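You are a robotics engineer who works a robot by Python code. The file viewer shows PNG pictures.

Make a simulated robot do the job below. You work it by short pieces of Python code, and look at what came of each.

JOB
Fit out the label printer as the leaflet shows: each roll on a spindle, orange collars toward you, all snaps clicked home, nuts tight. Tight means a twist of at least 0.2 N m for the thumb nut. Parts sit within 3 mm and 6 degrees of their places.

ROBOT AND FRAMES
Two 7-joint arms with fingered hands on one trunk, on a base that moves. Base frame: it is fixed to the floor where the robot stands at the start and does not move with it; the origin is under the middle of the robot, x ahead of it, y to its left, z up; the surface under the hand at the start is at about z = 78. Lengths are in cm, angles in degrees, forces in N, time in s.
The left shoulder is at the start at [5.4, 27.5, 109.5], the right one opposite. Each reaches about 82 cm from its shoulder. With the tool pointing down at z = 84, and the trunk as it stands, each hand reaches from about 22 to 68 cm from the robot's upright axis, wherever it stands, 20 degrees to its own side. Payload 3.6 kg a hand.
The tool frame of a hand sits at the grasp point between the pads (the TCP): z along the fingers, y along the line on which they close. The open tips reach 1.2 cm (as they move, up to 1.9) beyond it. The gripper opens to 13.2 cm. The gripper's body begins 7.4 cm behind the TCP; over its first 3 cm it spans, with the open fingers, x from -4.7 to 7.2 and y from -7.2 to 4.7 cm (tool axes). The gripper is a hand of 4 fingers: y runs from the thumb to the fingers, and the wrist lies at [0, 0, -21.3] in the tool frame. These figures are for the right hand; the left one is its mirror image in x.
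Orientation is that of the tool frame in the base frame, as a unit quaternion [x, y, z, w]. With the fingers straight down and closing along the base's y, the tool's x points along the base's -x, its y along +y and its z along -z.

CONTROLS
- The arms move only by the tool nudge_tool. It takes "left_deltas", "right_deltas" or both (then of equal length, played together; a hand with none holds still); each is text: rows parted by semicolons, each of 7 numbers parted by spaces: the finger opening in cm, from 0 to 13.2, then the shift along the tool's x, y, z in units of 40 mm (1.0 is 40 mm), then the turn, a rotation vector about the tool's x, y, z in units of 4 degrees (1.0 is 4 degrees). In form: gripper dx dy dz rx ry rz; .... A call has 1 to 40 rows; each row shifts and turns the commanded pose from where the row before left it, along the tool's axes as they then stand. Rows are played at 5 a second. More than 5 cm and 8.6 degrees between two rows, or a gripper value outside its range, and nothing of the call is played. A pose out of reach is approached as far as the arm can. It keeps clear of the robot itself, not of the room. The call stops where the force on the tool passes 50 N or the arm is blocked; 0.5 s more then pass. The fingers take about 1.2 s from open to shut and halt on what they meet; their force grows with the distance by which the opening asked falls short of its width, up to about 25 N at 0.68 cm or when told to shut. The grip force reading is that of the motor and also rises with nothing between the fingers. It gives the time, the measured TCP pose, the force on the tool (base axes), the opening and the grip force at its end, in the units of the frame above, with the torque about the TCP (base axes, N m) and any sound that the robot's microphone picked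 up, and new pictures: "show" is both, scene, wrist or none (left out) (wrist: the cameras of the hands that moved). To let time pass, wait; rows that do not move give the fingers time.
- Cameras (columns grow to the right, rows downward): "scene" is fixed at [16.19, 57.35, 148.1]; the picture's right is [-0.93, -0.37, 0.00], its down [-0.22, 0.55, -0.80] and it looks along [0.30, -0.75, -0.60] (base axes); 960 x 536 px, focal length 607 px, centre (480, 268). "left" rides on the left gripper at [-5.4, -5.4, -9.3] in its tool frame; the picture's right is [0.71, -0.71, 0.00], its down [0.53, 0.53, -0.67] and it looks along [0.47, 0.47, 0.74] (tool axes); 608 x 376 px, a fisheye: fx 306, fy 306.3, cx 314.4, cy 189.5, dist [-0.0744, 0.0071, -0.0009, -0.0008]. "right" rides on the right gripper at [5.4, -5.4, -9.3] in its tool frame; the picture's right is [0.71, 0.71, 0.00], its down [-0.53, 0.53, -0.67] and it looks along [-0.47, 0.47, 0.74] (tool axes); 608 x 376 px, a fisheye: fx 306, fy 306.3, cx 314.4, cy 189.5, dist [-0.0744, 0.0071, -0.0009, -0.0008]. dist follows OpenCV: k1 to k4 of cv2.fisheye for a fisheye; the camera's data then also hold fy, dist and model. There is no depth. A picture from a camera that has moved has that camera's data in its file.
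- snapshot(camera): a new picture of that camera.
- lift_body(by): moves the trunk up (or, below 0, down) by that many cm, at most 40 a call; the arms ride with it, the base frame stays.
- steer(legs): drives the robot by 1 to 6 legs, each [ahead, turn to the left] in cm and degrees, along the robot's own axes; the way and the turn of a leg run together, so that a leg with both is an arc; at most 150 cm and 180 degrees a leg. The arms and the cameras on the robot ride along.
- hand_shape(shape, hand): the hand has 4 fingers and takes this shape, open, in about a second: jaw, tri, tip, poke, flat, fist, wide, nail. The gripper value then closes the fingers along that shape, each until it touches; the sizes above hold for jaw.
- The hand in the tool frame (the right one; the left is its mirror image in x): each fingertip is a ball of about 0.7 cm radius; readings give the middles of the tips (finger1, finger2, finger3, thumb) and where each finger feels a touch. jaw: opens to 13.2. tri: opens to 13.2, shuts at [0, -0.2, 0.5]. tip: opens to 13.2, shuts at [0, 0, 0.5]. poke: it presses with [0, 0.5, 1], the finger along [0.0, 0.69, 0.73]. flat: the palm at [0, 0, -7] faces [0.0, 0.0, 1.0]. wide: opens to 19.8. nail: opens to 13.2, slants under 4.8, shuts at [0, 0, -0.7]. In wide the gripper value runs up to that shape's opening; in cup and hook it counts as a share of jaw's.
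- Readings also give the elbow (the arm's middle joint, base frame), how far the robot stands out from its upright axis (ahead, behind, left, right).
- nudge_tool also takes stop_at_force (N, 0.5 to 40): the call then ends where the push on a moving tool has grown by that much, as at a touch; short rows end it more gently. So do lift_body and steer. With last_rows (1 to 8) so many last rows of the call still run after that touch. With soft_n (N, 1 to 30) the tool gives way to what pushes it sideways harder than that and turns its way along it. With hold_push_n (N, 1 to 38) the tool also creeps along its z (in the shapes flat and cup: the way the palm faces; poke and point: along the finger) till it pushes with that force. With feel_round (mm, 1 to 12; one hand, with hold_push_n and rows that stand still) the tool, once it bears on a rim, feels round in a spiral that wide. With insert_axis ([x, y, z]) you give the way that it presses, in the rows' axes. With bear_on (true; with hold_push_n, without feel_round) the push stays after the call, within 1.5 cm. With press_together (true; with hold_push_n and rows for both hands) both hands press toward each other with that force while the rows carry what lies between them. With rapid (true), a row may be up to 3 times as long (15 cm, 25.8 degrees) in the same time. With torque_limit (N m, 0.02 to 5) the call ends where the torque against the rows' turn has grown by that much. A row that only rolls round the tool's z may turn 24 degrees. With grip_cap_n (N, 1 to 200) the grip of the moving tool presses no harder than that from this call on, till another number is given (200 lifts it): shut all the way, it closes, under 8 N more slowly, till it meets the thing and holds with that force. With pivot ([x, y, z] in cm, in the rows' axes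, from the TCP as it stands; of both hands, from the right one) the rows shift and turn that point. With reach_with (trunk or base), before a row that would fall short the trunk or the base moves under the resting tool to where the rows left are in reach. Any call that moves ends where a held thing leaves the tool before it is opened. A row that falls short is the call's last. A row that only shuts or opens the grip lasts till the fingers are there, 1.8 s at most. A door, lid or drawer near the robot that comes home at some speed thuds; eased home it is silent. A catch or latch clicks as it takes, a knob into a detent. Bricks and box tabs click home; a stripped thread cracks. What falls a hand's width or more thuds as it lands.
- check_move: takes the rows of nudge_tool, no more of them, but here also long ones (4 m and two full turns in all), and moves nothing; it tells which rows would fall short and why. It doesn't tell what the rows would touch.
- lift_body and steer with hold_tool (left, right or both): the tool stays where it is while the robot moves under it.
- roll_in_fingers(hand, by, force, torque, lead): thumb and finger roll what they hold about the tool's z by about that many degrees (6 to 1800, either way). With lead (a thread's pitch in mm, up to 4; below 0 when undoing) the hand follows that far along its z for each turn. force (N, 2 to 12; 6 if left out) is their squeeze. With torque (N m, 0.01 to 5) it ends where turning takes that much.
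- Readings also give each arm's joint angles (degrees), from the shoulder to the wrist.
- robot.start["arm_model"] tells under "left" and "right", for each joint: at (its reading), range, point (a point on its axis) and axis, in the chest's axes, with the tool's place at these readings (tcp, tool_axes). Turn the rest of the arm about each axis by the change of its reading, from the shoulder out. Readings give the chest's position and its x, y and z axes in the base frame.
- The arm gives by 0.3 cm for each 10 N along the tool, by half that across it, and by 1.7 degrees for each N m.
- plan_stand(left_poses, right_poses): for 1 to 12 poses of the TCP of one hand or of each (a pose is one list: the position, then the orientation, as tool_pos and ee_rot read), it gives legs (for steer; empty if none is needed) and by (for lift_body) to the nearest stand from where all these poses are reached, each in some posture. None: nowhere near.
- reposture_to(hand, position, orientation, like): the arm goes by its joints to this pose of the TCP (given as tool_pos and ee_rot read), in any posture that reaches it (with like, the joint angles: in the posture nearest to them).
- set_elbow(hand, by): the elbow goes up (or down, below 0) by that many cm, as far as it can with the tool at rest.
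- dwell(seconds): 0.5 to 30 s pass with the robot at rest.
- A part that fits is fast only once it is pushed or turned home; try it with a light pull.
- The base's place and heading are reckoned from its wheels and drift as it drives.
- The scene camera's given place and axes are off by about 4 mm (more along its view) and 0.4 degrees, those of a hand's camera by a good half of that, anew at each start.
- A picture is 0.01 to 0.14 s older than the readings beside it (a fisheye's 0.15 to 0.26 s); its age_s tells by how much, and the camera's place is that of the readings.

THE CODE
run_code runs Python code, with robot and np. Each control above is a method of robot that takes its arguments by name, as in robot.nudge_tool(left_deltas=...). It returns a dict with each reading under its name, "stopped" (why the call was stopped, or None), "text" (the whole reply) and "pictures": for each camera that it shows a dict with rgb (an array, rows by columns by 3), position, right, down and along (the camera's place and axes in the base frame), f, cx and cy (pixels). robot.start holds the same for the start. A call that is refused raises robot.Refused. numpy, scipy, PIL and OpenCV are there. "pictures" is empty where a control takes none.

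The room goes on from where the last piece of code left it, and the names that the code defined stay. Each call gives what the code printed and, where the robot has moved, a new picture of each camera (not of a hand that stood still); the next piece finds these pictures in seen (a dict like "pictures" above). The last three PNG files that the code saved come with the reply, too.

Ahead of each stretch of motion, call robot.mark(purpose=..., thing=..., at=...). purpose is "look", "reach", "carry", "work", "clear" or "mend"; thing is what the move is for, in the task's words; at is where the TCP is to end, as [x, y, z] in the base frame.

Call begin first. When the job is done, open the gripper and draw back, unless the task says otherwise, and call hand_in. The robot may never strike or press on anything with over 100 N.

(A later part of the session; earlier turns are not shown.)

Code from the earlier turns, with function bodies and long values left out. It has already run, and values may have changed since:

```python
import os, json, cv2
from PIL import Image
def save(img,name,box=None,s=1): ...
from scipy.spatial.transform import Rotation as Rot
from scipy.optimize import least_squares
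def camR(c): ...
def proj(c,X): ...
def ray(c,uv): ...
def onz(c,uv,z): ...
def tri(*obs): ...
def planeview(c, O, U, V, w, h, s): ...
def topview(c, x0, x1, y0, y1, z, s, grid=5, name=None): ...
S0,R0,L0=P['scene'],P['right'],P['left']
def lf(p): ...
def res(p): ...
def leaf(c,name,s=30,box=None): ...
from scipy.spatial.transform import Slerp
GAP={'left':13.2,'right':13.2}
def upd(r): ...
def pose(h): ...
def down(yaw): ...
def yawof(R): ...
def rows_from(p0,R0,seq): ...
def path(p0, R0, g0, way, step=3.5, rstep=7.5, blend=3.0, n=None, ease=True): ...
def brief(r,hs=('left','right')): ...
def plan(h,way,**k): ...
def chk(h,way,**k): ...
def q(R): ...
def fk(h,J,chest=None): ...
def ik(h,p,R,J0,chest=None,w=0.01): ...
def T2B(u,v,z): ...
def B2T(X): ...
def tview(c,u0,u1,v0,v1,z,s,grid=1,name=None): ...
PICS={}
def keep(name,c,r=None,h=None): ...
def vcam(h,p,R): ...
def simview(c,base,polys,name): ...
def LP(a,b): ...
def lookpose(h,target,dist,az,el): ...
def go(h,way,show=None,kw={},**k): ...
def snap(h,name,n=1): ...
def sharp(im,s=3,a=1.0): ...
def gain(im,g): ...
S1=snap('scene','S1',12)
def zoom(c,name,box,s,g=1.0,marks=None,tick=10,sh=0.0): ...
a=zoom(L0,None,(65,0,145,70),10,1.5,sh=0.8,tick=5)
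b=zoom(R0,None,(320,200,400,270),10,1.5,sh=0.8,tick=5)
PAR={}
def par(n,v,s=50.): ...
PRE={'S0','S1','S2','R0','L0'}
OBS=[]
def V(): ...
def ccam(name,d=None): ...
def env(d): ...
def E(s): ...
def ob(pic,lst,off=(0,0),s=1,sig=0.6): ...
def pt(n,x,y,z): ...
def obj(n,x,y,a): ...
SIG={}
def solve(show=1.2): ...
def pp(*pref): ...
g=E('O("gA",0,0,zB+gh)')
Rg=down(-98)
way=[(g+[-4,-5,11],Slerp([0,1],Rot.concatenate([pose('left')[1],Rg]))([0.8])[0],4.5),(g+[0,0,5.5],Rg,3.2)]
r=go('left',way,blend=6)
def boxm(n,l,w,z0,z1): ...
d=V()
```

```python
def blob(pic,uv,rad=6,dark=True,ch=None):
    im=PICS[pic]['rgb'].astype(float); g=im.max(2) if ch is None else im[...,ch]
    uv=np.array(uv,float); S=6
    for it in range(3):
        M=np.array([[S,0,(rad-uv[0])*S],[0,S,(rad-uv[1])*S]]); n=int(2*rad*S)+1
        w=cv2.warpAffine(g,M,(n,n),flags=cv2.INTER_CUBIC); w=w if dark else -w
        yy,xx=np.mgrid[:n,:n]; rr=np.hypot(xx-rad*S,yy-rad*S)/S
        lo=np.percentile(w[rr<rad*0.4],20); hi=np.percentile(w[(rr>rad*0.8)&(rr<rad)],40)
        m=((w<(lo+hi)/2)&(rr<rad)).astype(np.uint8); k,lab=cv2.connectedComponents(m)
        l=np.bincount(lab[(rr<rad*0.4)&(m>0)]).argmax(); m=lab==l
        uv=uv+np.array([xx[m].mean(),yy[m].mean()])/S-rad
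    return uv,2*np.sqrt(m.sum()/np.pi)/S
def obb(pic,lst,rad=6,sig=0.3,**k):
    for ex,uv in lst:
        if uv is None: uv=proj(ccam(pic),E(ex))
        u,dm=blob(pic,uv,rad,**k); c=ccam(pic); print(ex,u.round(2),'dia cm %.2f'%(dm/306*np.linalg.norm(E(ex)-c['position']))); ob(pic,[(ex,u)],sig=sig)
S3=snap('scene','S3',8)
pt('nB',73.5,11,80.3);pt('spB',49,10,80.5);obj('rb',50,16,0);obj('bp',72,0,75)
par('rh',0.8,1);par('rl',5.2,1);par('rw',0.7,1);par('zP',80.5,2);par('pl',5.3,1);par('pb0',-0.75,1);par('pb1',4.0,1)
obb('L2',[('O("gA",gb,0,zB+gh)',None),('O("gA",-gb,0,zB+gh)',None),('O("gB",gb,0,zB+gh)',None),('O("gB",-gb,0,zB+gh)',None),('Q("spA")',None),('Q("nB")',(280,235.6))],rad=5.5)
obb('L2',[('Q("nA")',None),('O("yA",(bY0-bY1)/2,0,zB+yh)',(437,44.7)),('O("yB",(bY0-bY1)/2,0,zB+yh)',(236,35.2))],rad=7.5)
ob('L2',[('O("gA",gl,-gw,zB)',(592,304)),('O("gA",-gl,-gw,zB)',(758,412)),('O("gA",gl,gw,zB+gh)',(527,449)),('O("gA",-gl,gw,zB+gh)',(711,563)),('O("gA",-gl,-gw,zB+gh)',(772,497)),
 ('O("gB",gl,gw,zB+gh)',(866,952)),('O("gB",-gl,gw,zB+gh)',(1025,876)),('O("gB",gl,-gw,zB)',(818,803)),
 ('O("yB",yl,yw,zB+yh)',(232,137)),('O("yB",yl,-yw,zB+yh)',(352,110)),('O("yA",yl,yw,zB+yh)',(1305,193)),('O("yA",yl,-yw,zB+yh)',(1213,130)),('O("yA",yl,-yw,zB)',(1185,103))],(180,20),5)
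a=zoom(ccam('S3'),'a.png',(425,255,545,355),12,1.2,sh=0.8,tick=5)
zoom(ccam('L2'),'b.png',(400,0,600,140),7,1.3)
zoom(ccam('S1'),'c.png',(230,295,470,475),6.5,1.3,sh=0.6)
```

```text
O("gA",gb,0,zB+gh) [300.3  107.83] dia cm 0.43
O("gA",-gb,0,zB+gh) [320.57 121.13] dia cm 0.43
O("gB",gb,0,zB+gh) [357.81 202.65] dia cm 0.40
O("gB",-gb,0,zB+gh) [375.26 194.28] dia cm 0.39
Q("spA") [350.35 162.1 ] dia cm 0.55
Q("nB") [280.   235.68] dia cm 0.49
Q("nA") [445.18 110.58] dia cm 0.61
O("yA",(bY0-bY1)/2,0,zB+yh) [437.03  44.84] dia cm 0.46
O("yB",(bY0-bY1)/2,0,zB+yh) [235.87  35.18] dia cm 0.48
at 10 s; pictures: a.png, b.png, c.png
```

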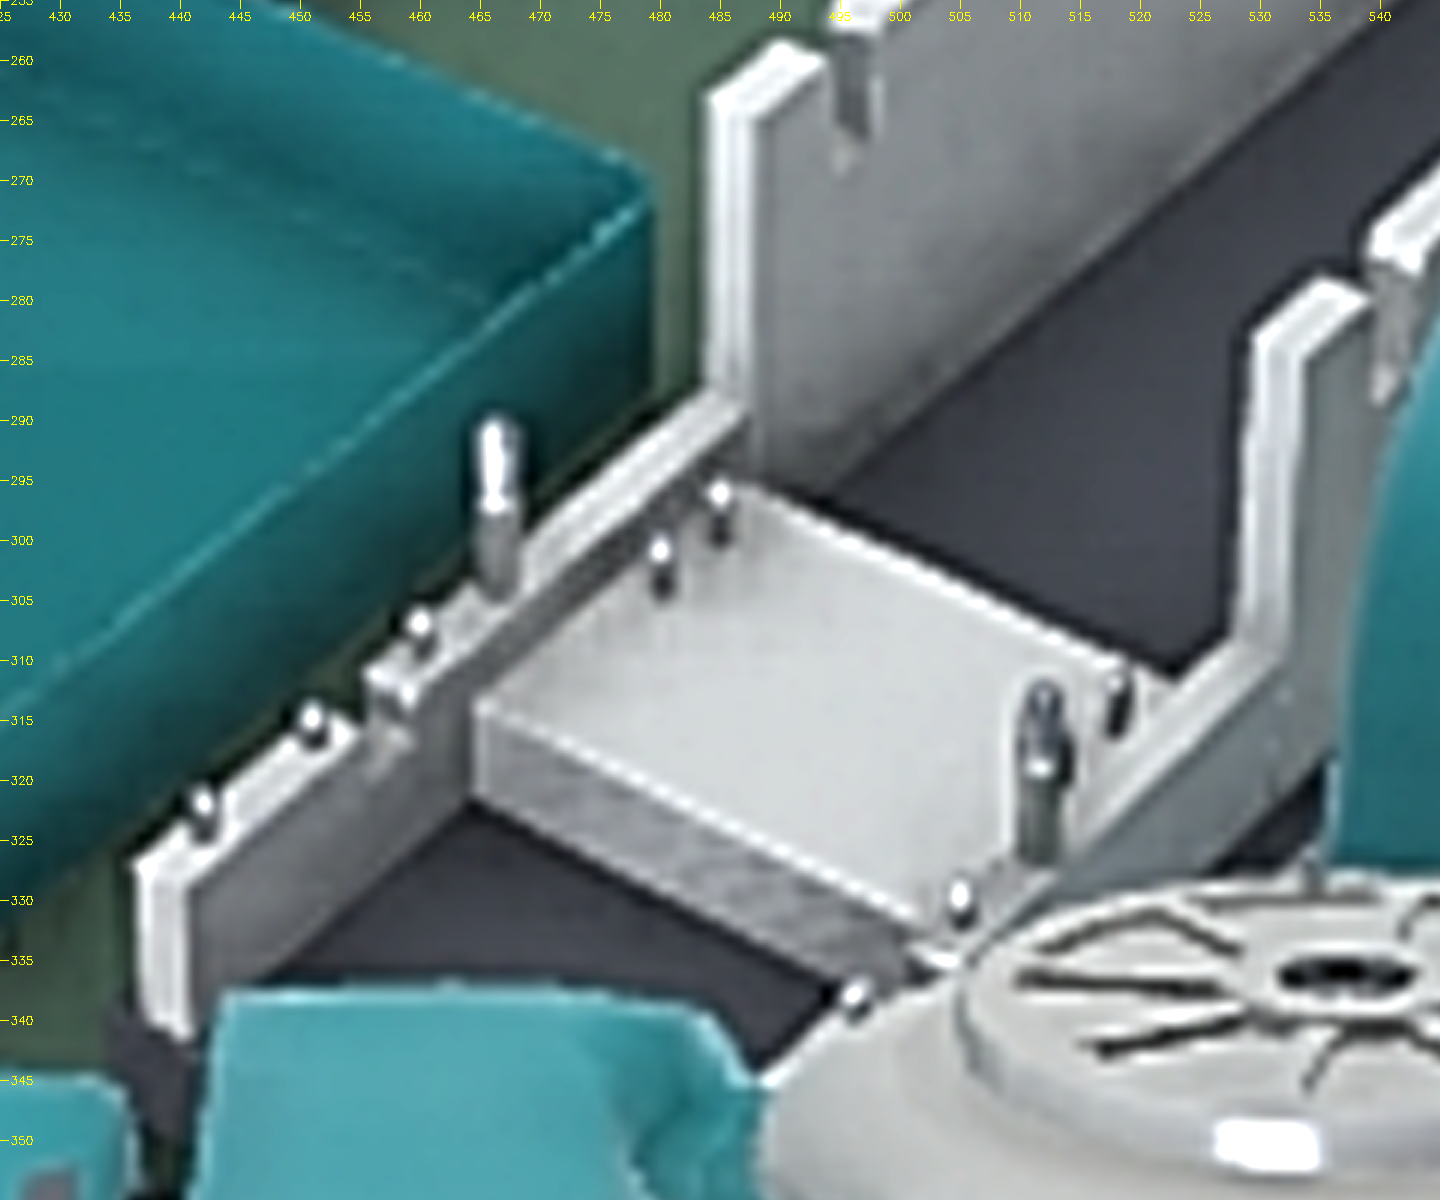

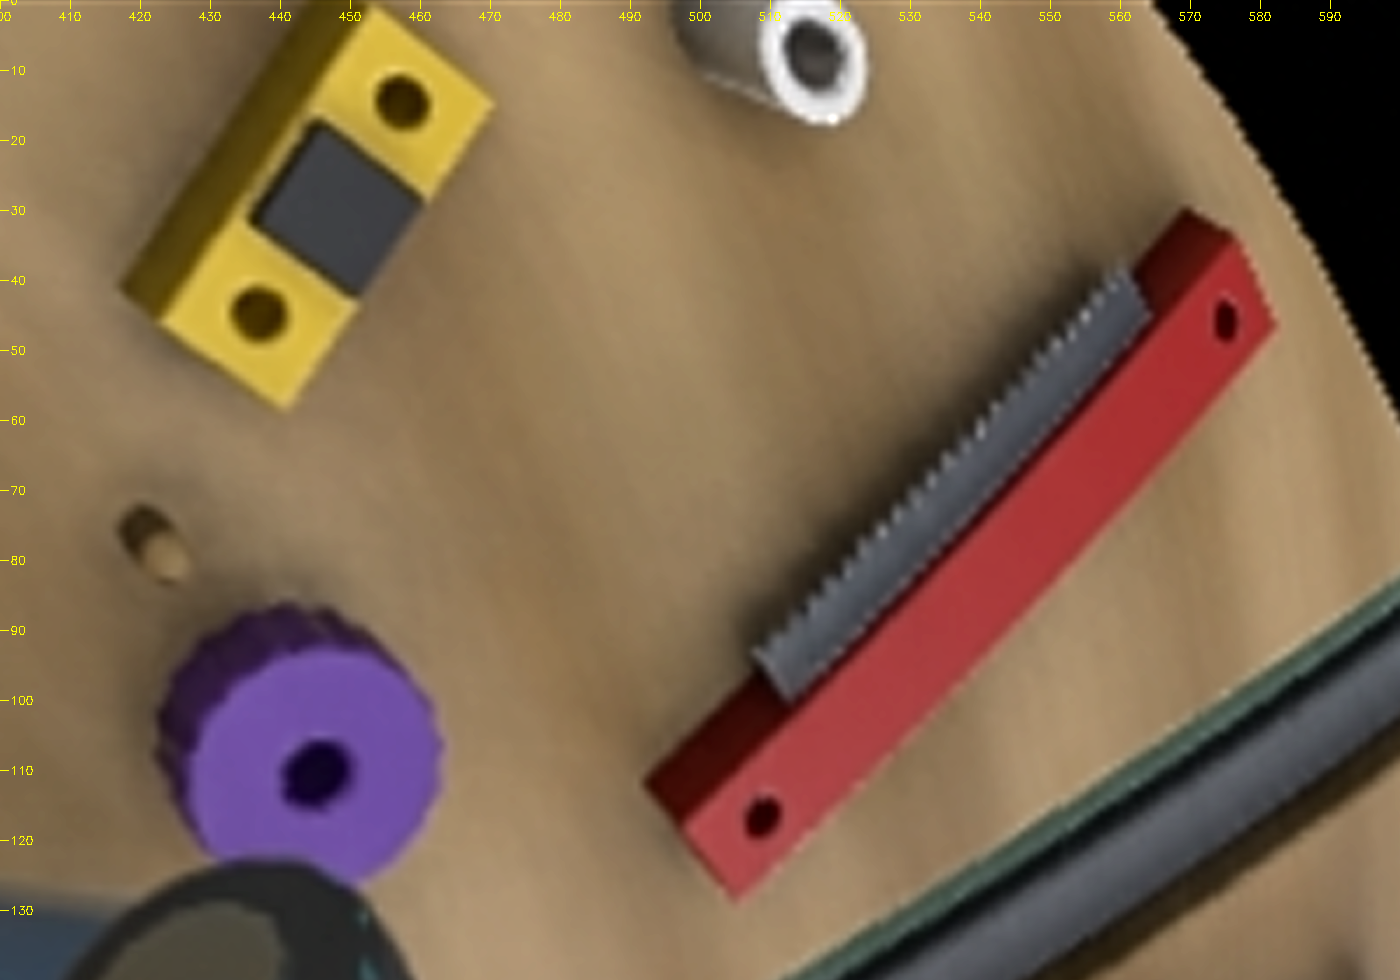

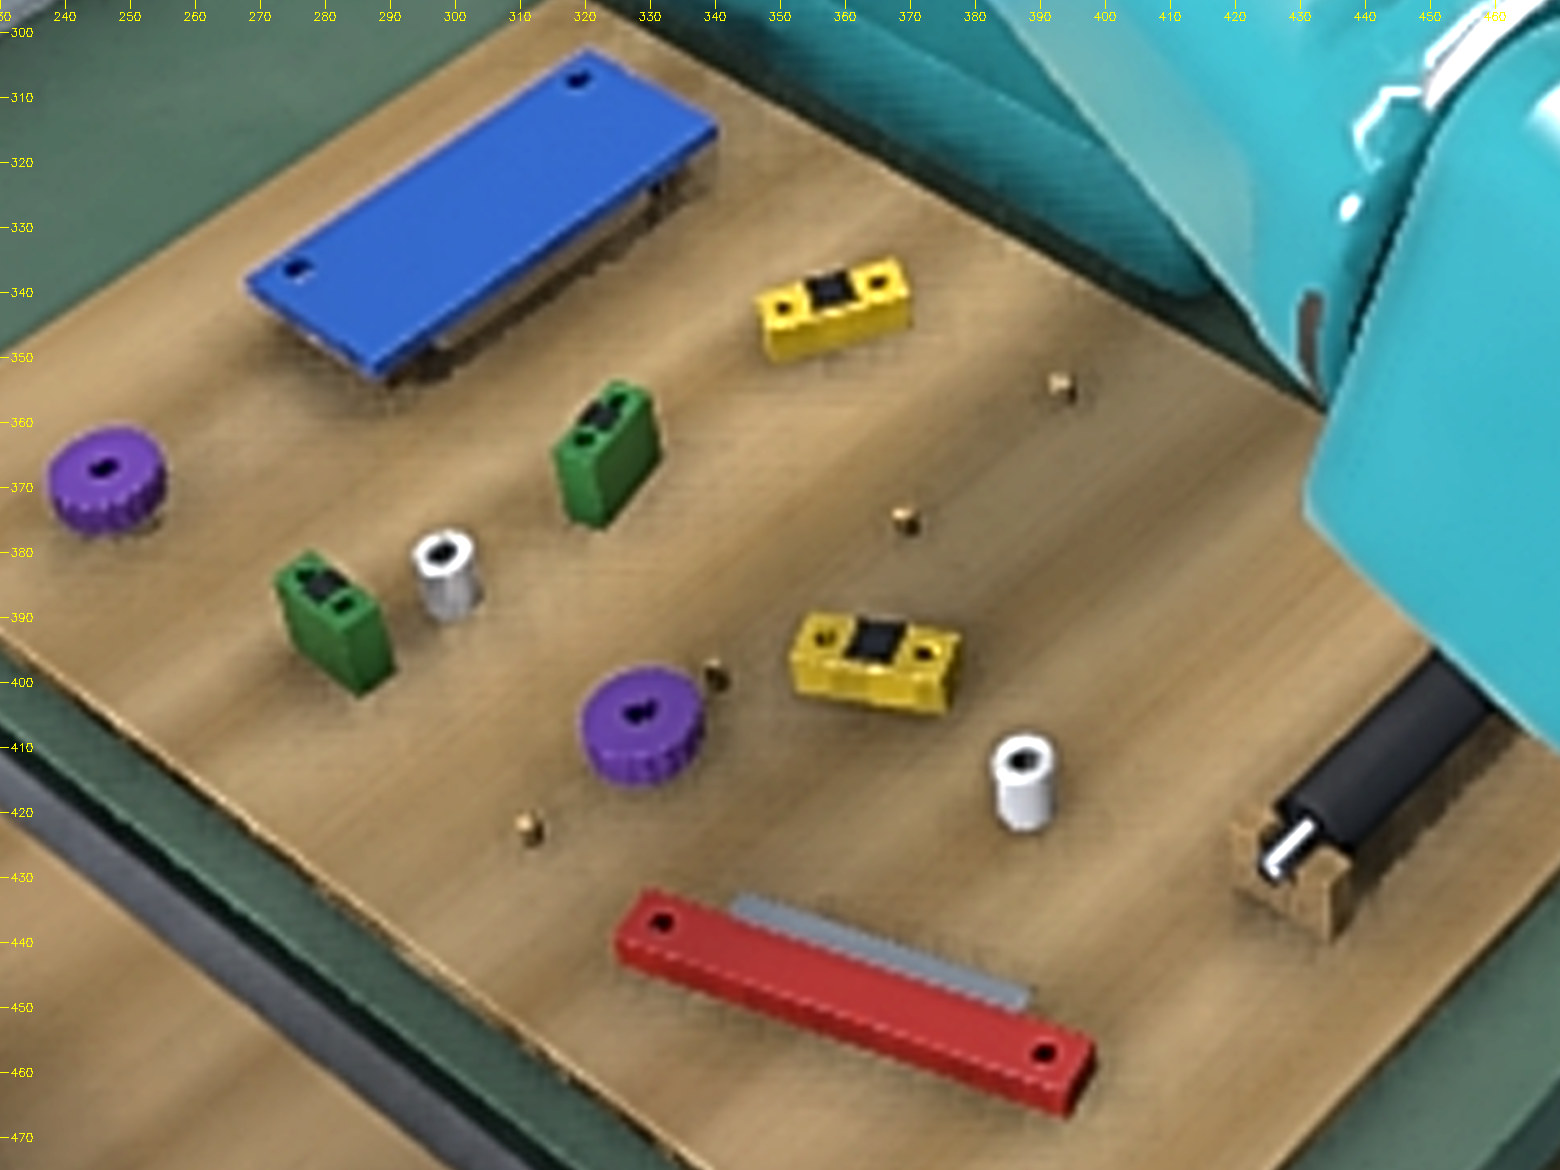

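```python
W='(wi+wo)/2'
ob('S3',[('F(wo,bF,zl)',(133,862)),('F(wi,bF,zl)',(188,885)),('F(wi,bD0,zd)',(475,708)),('F(wo,bT,zt)',(703,97)),('F(wi,bT,zt)',(755,118)),('F(-wi,bT,zt)',(1250,335)),('F(-wo,bT,zt)',(1305,355)),('F(wi,bT,zl)',(750,415)),('F(-wo,bT,zl)',(1283,658)),
 (f'F({W},bS,zS)',(498,432)),(f'F(-{W},bS,zS)',(1043,695)),('F(ga,gb,zgp)',(660,548)),('F(ga,-gb,zgp)',(720,490)),('F(-ga,-gb,zgp)',(1118,675)),
 (f'F({W},bR,zwp)',(204,802)),(f'F({W},bY0,zwp)',(312,718)),(f'F({W},bY1,zwp)',(420,622)),(f'F(-{W},bY1,zwp)',(960,894)),(f'F(-{W},bY0,zwp)',(853,994))],(425,255),12)
ob('S1',[('Q("nB")',(103,467)),('Q("spB")',(1022,761)),(f'O("rb",{W},0,zB+rh)',(662,922)),(f'O("rb",-{W},0,zB+rh)',(1044,1053)),
 (f'O("bp",{W},0,zP)',(296,268)),(f'O("bp",-{W},0,zP)',(578,79)),('O("bp",pl,pb0,zP)',(245,282)),('O("bp",pl,pb1,zP)',(373,368)),('O("bp",-pl,pb1,zP)',(718,122)),('O("bp",-pl,pb0,zP)',(590,49))],(230,295),6.5)
ob('L2',[(f'O("bp",{W},0,zP)',(130,901)),('O("bp",pl,pb0,zP)',(148,961)),('O("bp",pl,pb1,zP)',(368,808))],(180,20),5)
ob('L2',[(f'O("rb",{W},0,zB+rh)',(762,817)),(f'O("rb",-{W},0,zB+rh)',(1225,321)),('O("rb",rl,rw,zB+rh)',(736,902)),('O("rb",rl,-rw,zB+rh)',(682,828)),('O("rb",rl,-rw,zB)',(641,783)),('O("rb",-rl,rw,zB+rh)',(1279,323)),('O("rb",-rl,-rw,zB+rh)',(1235,236)),('O("rb",-rl,-rw,zB)',(1188,206)),
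 ('Q("spB")',(814,56)),('O("yA",-(bY0-bY1)/2,0,zB+yh)',(403,102)),('O("yA",-yl,yw,zB+yh)',(496,104))],(400,0),7)
for n,v in dict(zP=1,zl=1).items(): pass
solve(); pp('f','w','z','b','g','y','n','s','o','left','r','p')
```

```text
rms 1.9 n 159
    L1 F(-(wi+wo)/2,bS,zS) [1.1 0.4]
    L1 F((wi+wo)/2,bY0,zwp) [ 0.6 -1.5]
    L2 O("yB",yl,yw,zB+yh) [18.3 -0.9]
    L2 O("yB",yl,-yw,zB+yh) [-27.4   1. ]
    L2 O("yA",yl,yw,zB+yh) [-1.1 -0.6]
    R0 F(-(wi+wo)/2,bY0,zwp) [0.2 1.2]
    R0 O("yB",0,0,zB+yh) [ 2.4 -0.2]
    S1 O("yB",0,0,zB+yh) [0.4 2. ]
    S1 O("yB",-(bY0-bY1)/2,0,zB+yh) [0.4 3.3]
left_tx=0.11±0.08; left_rx=0.04±0.12; left_ty=-0.01±0.10; left_ry=0.18±0.11; left_tz=0.02±0.11; left_rz=0.16±0.12; right_tx=0.04±0.12; right_rx=-0.17±0.13; right_ty=0.08±0.13; right_ry=0.19±0.12; right_tz=0.10±0.14; right_rz=0.04±0.16; scene_tx=-0.01±0.29; scene_rx=-0.08±0.17; scene_ty=-0.01±0.29; scene_ry=-0.03±0.17; scene_tz=-0.51±0.28; scene_rz=0.14±0.13; ox=0.05±0.07; oy=0.05±0.12; oa=0.33±0.13; fx=41.78±0.06; fy=-14.87±0.09; fa=-15.06±0.18; wi=4.13±0.02; wo=4.93±0.02; zl=83.03±0.16; zd=82.00±0.17; zt=88.29±0.15; bF=10.29±0.05; bD0=4.10±0.05; bD1=-2.00±0.06; bT=-2.43±0.03; bS=2.89±0.04; zS=85.76±0.16; ga=3.37±0.03; gb=0.69±0.01; zgp=82.92±0.16; bR=9.27±0.05; bY0=7.01±0.04; bY1=4.63±0.04; zwp=83.47±0.16; zB=78.99±0.16; gA_x=63.22±0.08; gA_y=5.27±0.07; gA_a=-89.16±0.62; gB_x=65.99±0.10; gB_y=12.13±0.09; gB_a=-18.06±0.82; gl=1.27±0.01; gw=0.52±0.01; gh=2.29±0.04; yl=1.76±0.02; yw=0.63±0.03; yh=1.19±0.06; nh=1.20±1.00; sh=2.00±1.00; nA_x=58.01±0.09; nA_y=11.85±0.11; nA_z=80.27±0.17; spA_x=64.75±0.10; spA_y=9.65±0.10; spA_z=80.48±0.18; yA_x=54.26±0.08; yA_y=8.08±0.09; yA_a=9.88±0.75; yB_x=60.89±0.08; yB_y=-1.13±0.08; yB_a=21.53±3.23; nB_x=74.01±0.14; nB_y=10.20±0.10; nB_z=80.24±0.18;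 spB_x=49.34±0.10; spB_y=10.05±0.10; spB_z=80.45±0.17; rb_x=50.05±0.10; rb_y=16.27±0.11; rb_a=0.55±0.28; bp_x=72.34±0.13; bp_y=-1.08±0.07; bp_a=74.80±0.44; rh=0.93±0.05; rl=5.39±0.04; rw=0.66±0.03; zP=80.81±0.17; pl=5.56±0.05; pb0=-0.76±0.08; pb1=4.21±0.07
at 10 s; pictures: none, as the robot has not moved
```

```python
def rmob(pic,sub):
    global OBS; OBS[:]=[o for o in OBS if not(o[0]==pic and sub in o[1])]
rmob('L2','O("yB",yl'); ob('L2',[('O("yB",yl,-yw,zB+yh)',(232,137)),('O("yB",yl,yw,zB+yh)',(352,110))],(180,20),5)
solve(); pp('gA','yB','zB')
def still(h,n,g=None,**kw):
    g=GAP[h] if g is None else g; GAP[h]=g
    r=upd(robot.nudge_tool(**{h+'_deltas':';'.join([f'{g:.2f} 0 0 0 0 0 0']*n)},**kw)); brief(r,(h,)); return r
g=E('O("gA",0,0,zB+gh)'); Rg=down(V()['gA_a']-8)
tgt=g+[0,0,-0.45]-Rg.apply([0.1,0,0.51]); print(tgt)
r=go('left',[(tgt,Rg,2.2)],step=1.8); print(r['left_fingertips'])
L3=snap('left','L3',6); d=V()
zoom(ccam('L3'),'a.png',(230,90,410,260),7,1.4,marks=boxm('gA',d['gl'],d['gw'],d['zB'],d['zB']+d['gh']))
```

```text
rms 0.32 n 159
    L1 F((wi+wo)/2,bY0,zwp) [ 0.6 -1.4]
    R0 F(-(wi+wo)/2,bY0,zwp) [0.2 1.3]
zB=79.06±0.16; gA_x=63.16±0.08; gA_y=5.24±0.07; gA_a=-89.16±0.62; yB_x=61.12±0.08; yB_y=-1.54±0.06; yB_a=45.43±1.49
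[63.15  5.15 81.4 ]
t 11.1 stopped: None
  left [63.18, 5.11, 81.47] yaw -97.4 z [0.0, 0.003, -1.0] F [-1.0, -0.6, 0.6] T [0.02, -0.02, 0.03] gap 2.13 grip 0.0 J [70.3, 59.2, -66.6, 99.4, -95.9, 86.0, -109.7]
  extra {"left joints allow a turn about the tool's z of": [60.0, -280.0]}
[[-9.28, -0.06, -0.68], [-0.05, 1.58, 0.46], [9.62, 0.0, -0.9], [0.01, -1.69, 0.53]]
at 11 s; pictures: scene, left, a.png
```

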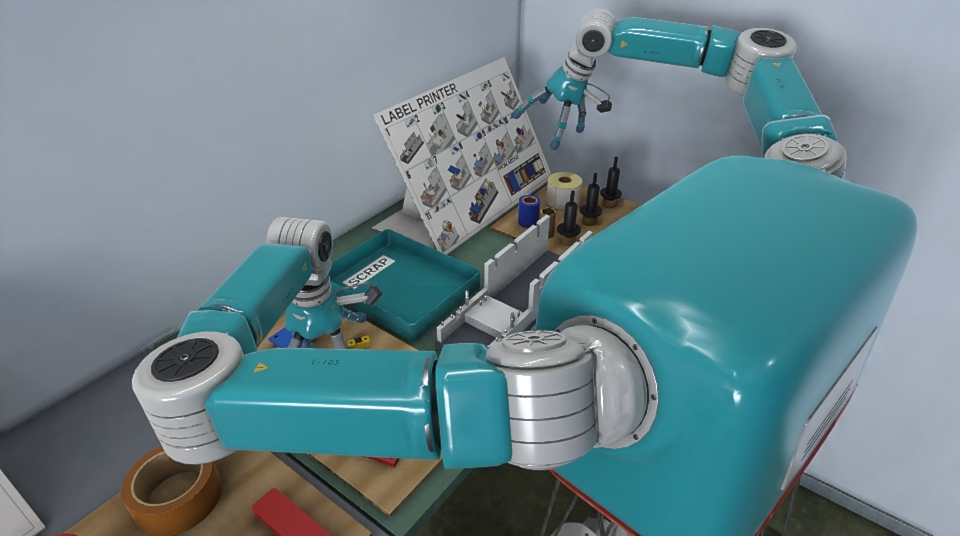

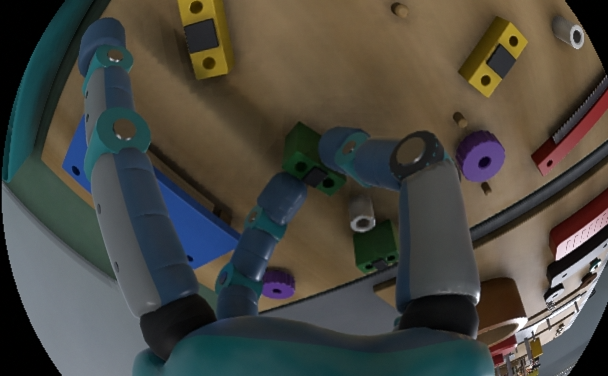

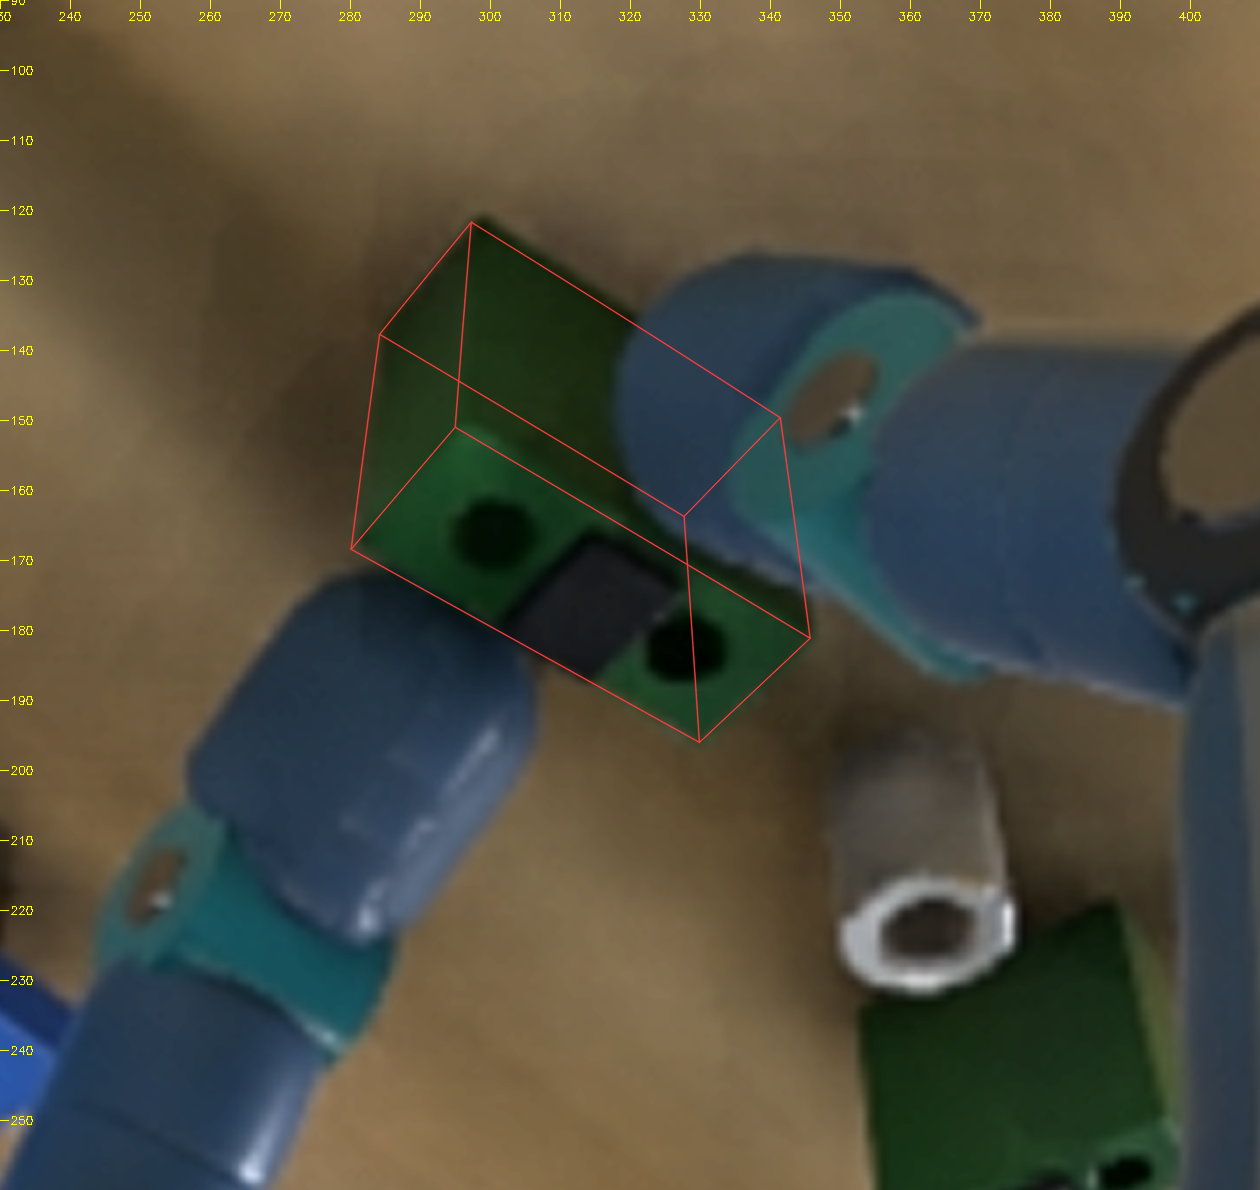

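```python
obb('L3',[('O("gA",gb,0,zB+gh)',None),('O("gA",-gb,0,zB+gh)',None),('Q("nA")',None),('O("yA",(bY0-bY1)/2,0,zB+yh)',None),('O("yA",-(bY0-bY1)/2,0,zB+yh)',None),('O("yB",(bY0-bY1)/2,0,zB+yh)',None),('O("yB",-(bY0-bY1)/2,0,zB+yh)',None),('Q("spA")',None)],rad=8.5)
obb('L3',[('Q("nB")',None),('Q("spB")',None),(f'O("rb",{W},0,zB+rh)',None),(f'O("bp",-{W},0,zP)',None)],rad=6)
ob('L3',[('O("gA",gl,-gw,zB)',(481,213)),('O("gA",gl,gw,zB+gh)',(349,549)),('O("gA",-gl,gw,zB+gh)',(700,745)),('O("gA",-gl,-gw,zB+gh)',(813,635)),('O("gB",gl,-gw,zB)',(857,1014)),('O("gB",-gl,-gw,zB)',(1114,899))],(230,90),7)
solve(); pp('g','zB','left','spA')
def intool(h,X): p,R=pose(h); return R.inv().apply(np.array(X)-p)
print(intool('left',E('O("gA",0,0,zB+gh)')))
```

```text
O("gA",gb,0,zB+gh) [300.72 166.66] dia cm 0.42
O("gA",-gb,0,zB+gh) [327.   182.05] dia cm 0.45
Q("nA") [484.07 161.77] dia cm 0.57
O("yA",(bY0-bY1)/2,0,zB+yh) [485.23  79.99] dia cm 0.43
O("yA",-(bY0-bY1)/2,0,zB+yh) [513.1   40.75] dia cm 0.43
O("yB",(bY0-bY1)/2,0,zB+yh) [208.35  62.91] dia cm 0.47
O("yB",-(bY0-bY1)/2,0,zB+yh) [195.78   6.87] dia cm 0.47
Q("spA") [362.66 222.82] dia cm 0.55
Q("nB") [276.28 290.58] dia cm 0.43
Q("spB") [576.46  36.19] dia cm 0.50
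O("rb",(wi+wo)/2,0,zB+rh) [549.19 162.85] dia cm 0.35
O("bp",-(wi+wo)/2,0,zP) [ 75.41 170.34] dia cm 0.46
rms 0.35 n 177
    L1 F(-(wi+wo)/2,bS,zS) [1.2 0.4]
    L1 F((wi+wo)/2,bY0,zwp) [ 0.6 -1.4]
    R0 F(-(wi+wo)/2,bY0,zwp) [0.3 1.3]
left_tx=0.06±0.06; left_rx=-0.07±0.07; left_ty=-0.06±0.10; left_ry=0.26±0.10; left_tz=-0.06±0.11; left_rz=0.24±0.11; ga=3.37±0.02; gb=0.68±0.01; zB=79.05±0.13; gA_x=63.16±0.08; gA_y=5.22±0.05; gA_a=-89.69±0.43; gB_x=65.95±0.09; gB_y=12.07±0.05; gB_a=-18.00±0.74; gl=1.27±0.01; gw=0.54±0.01; gh=2.29±0.03; spA_x=64.72±0.09; spA_y=9.62±0.06; spA_z=80.50±0.14
[ 0.11 -0.04  0.13]
at 11 s; pictures: none, as the robot has not moved
```

```python
r=upd(robot.nudge_tool(left_deltas='1.6 0.025 0 0.02 0 0 0;0 0 0 0 0 0 0;0 0 0 0 0 0 0',grip_cap_n=20)); GAP['left']=0; print(r['text'])
L4=snap('left','L4',6); d=V()
zoom(ccam('L4'),'a.png',(250,105,380,215),10,1.6,marks=boxm('gA',d['gl'],d['gw'],d['zB'],d['zB']+d['gh']))
```

```text
time: 12.5
left_tool_pos: [63.26, 5.29, 81.42]
left_ee_rot: [0.751, 0.66, 0.001, -0.001]
left_contact_force: [0.5, 1.1, 0.6]
left_mean force: [-0.07, -0.36, 0.33]
left_ft_torque: [0.0, 0.04, 0.04]
left_finger_gap: 0.91
left_finger_force: 20.4
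left_shape: tip
left_fingertips: [[-8.81, -0.05, -0.26], [0.05, 0.93, 0.46], [8.87, 0.0, -0.24], [0.0, -0.87, 0.41]]
left_touch: [-, [-0.05, 0.6, 0.37], -, [0.03, -0.59, 0.41]]
left_joint angles: [70.1, 59.5, -66.6, 99.5, -95.9, 85.9, -109.8]
left_elbow: [53.89, 32.3, 105.41]
right_tool_pos: [47.67, -59.87, 97.07]
right_ee_rot: [0.488, 0.847, 0.054, 0.202]
right_contact_force: [-0.7, -0.6, -0.3]
right_mean force: [-0.11, -0.09, -0.15]
right_ft_torque: [0.05, -0.02, -0.02]
right_finger_gap: 13.17
right_finger_force: 0.0
right_shape: jaw
right_fingertips: [[7.23, -0.01, 0.5], [-0.05, 7.24, 0.5], [-7.18, 0.01, 0.52], [-0.05, -7.26, 0.47]]
right_joint angles: [86.3, 75.4, -72.4, 85.1, -88.3, 70.4, 156.5]
right_elbow: [10.08, -57.32, 114.5]
left joints allow a turn about the tool's z of: [60.0, -280.0]
trunk travel left (down, up): [-35.0, 32.6]
robot x, y, heading: [8.24, -0.02, -23.6]
stands out: [66.7, 26.1, 54.7, 58.6]
chest position: [9.73, -0.57, 107.02]
chest axes: [[0.9149, -0.3984, -0.0648], [0.3993, 0.9168, 0.0], [0.0594, -0.0259, 0.9979]]
at 12 s; pictures: scene, left, a.png
```

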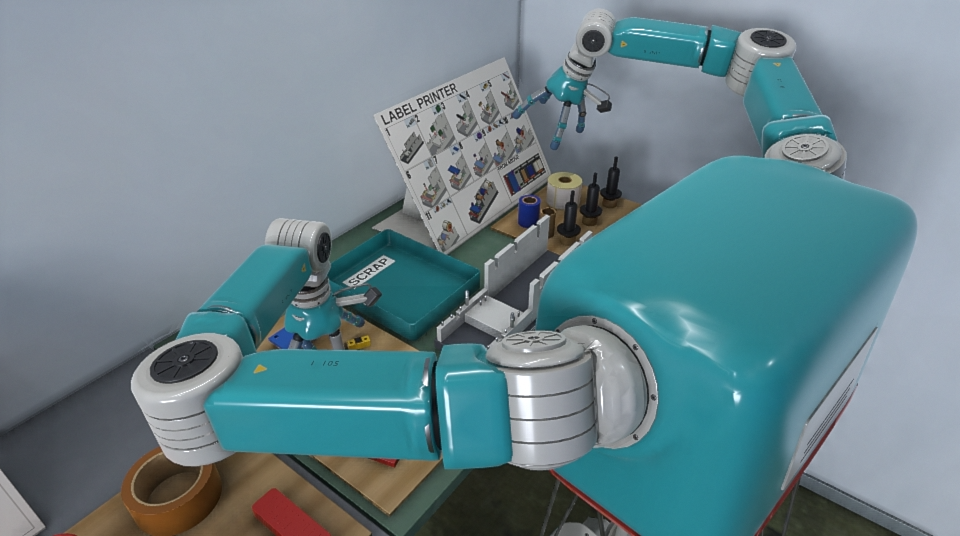

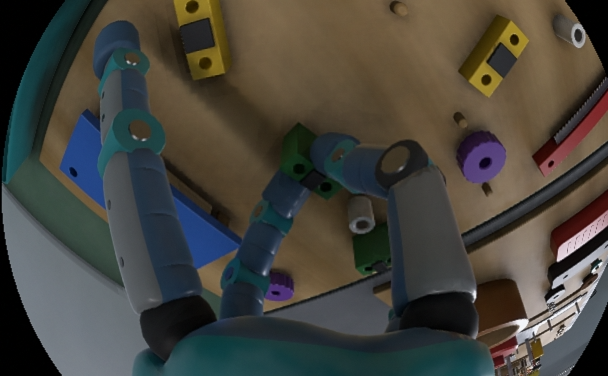

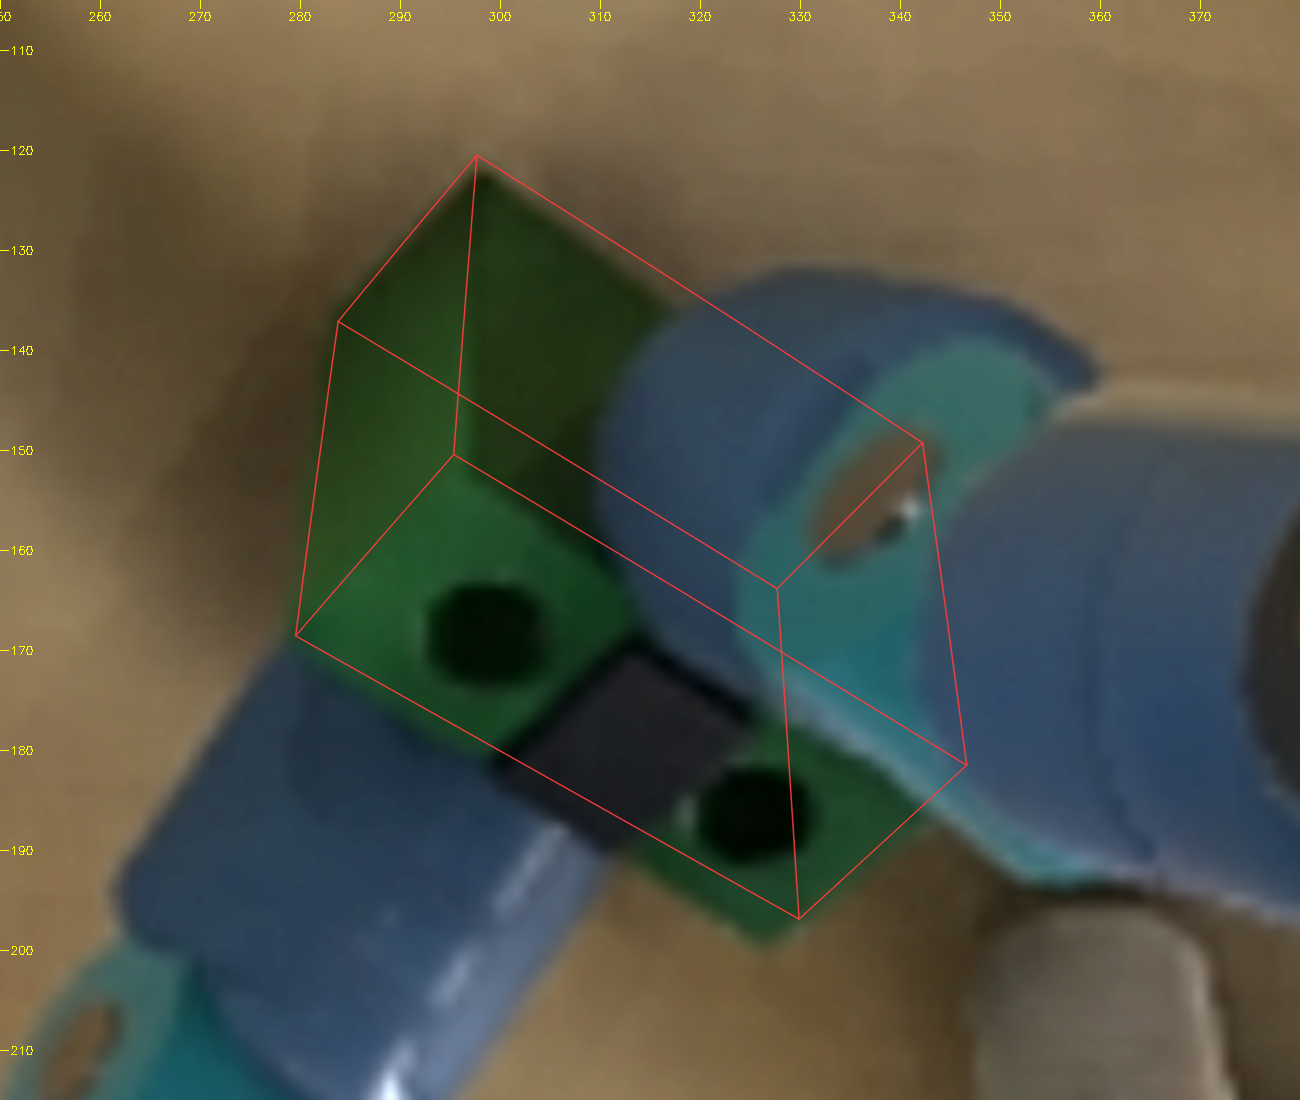

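```python
def toolcam(pic):
    c=ccam(pic); R=Rot.from_quat(c['tq']); h=c['hand']; d=V()
    c=dict(c); 
    c.update(position=R.inv().apply(c['position']-c['tp']),right=R.inv().apply(c['right']),down=R.inv().apply(c['down']),along=R.inv().apply(c['along'])); return c
def inhand(pic,feats,t0,R0_,st=(0.3,0.3,0.05),sr=(2,2,10),sig=0.5,extra=None):
    # pose of the part in the tool frame; feats: (local xyz, uv[,sig]); prior sigmas in tool axes
    c=toolcam(pic); X=np.array([f[0] for f in feats],float); U=np.array([f[1] for f in feats],float); sg=np.array([f[2] if len(f)>2 else sig for f in feats])[:,None]
    def f(x):
        R=Rot.from_rotvec(np.radians(x[3:]))*R0_; r=[((proj(c,R.apply(X)+t0+x[:3])-U)/sg).ravel(),x[:3]/st,x[3:]/sr]
        if extra: r.append(extra(t0+x[:3],R))
        return np.concatenate(r)
    s=least_squares(f,np.zeros(6)); x=s.x; C=np.linalg.inv(s.jac.T@s.jac)
    R=Rot.from_rotvec(np.radians(x[3:]))*R0_; t=t0+x[:3]
    print('in hand t',t,'d',x[:3],'drot',x[3:],'sig',np.sqrt(np.diag(C)),'res',(proj(c,R.apply(X)+t)-U).round(1).tolist())
    return t,R
def Rz(a): return Rot.from_euler('z',a,degrees=True)
def ontool(pic,X,Rw):
    c=PICS[pic]; R=Rot.from_quat(c['tq']); return R.inv().apply(X-c['tp']),R.inv()*Rw
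def toolfor(t,Rt,X,Rw):
    R=Rw*Rt.inv(); return np.array(X)-R.apply(t),R
d=V(); gl,gw,gh,gb=d['gl'],d['gw'],d['gh'],d['gb']
t0,Rt0=ontool('L4',E('O("gA",0,0,zB+gh)'),Rz(d['gA_a']))
z4=lambda x,y:(250+x/10,105+y/10)
feats=[((gb,0,0),blob('L4',z4(487,636),8.5)[0],0.3),((-gb,0,0),blob('L4',z4(756,815),8)[0],0.5),((gl,-gw,-gh),z4(481,168),0.7),((-gl,gw,0),z4(766,948),0.7),((gl,gw,0),z4(283,642),1),((gl,gw,-gh),z4(328,322),1)]
tg,Rg=inhand('L4',feats,t0,Rt0,sr=(3,3,10))
p,R=pose('left'); print('guide az',np.degrees(np.arctan2(*(R*Rg).apply([1,0,0])[1::-1])),'hand yaw',yawof(R),(R*Rg).apply([0,0,1]))
```

```text
in hand t [-0.05  0.02  0.05] d [ 0.03  0.11 -0.03] drot [ 0.07 -0.08  3.89] sig [0.03 0.03 0.04 0.82 0.72 0.8 ] res [[0.0, 0.1], [-0.4, -0.5], [0.2, 0.1], [-0.1, 0.0], [0.4, 0.1], [0.3, 0.4]]
guide az -93.5854145093738 hand yaw -97.38014832829003 [0. 0. 1.]
at 12 s; pictures: none, as the robot has not moved
```

```python
Fx=lambda a,b,z: E(f'F({a},{b},{z})')
d=V(); Rw=Rz(d['fa']-90)
ph,Rh=toolfor(tg,Rg,Fx('ga-0.6',1.5,'zgp+2.5+gh'),Rw); pf,_=toolfor(tg,Rg,Fx('ga',0,'zd+gh'),Rw); print(ph,pf,yawof(Rh))
p,R=pose('left')
way=[(p+[0,0,7],R),(Fx(3.2,5,92),Rh),(ph,Rh)]
chk('left',way,blend=4)
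robot.mark(purpose='carry',thing='green guide',at=pf.round(1).tolist())
r=go('left',way,blend=4,step=3.2); print(r['left_fingertips'],r['left_touch'])
L5=snap('left','L5',8)
def framemarks():
    m=[]
    for s in (1,-1):
        for w in ('wi','wo'):
            m.append(np.array([Fx(f'{s}*{w}',b,z) for b,z in (('bF','zl-2'),('bF','zl'),('bT','zl'),('bT','zt'),('bT-1.7','zt'))]))
        m+= [Fx(f'{s}*ga',b,z) for b in ('gb','-gb') for z in ('zgp','zd')]+[Fx(f'{s}*{W}',b,z) for b,z in (('bS','zS'),('bR','zwp'),('bY0','zwp'),('bY1','zwp'))]
    m.append(np.array([Fx(a,b,'zd') for a,b in (('wi','bD0'),('-wi','bD0'),('-wi','bD1'),('wi','bD1'),('wi','bD0'))]))
    return m
zoom(ccam('L5'),'a.png',(220,20,460,230),6.5,1.4,marks=framemarks())
zoom(ccam('L5'),'b.png',(240,50,380,210),9,1.4)
```

```text
[ 44.85 -14.12  87.8 ] [ 45.04 -15.73  84.39] -108.86736863260316
every row is in reach
left fingertips at the last pose, as now bent (base frame): [[42.0, -22.5, 87.9], [45.7, -14.4, 87.3], [47.7, -5.7, 88.0], [44.0, -13.8, 87.3]]
t 15.6 stopped: None
  left [44.96, -14.13, 87.91] yaw -109.1 z [0.005, 0.003, -1.0] F [0.3, 0.7, 0.1] T [-0.02, -0.04, 0.0] gap 0.9 grip 20.0 J [87.3, 27.1, -69.3, 101.2, -92.8, 93.5, -84.8]
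  extra {'left_touch': [None, [-0.02, 0.59, 0.42], None, [0.04, -0.49, 0.45]], "left joints allow a turn about the tool's z of": [80.0, -260.0]}
[[-7.68, 0.03, 0.39], [0.05, 0.93, 0.46], [7.45, 0.05, 0.43], [0.0, -0.87, 0.41]] [None, [-0.02, 0.59, 0.42], None, [0.04, -0.49, 0.45]]
at 16 s; pictures: scene, left, a.png, b.png
```

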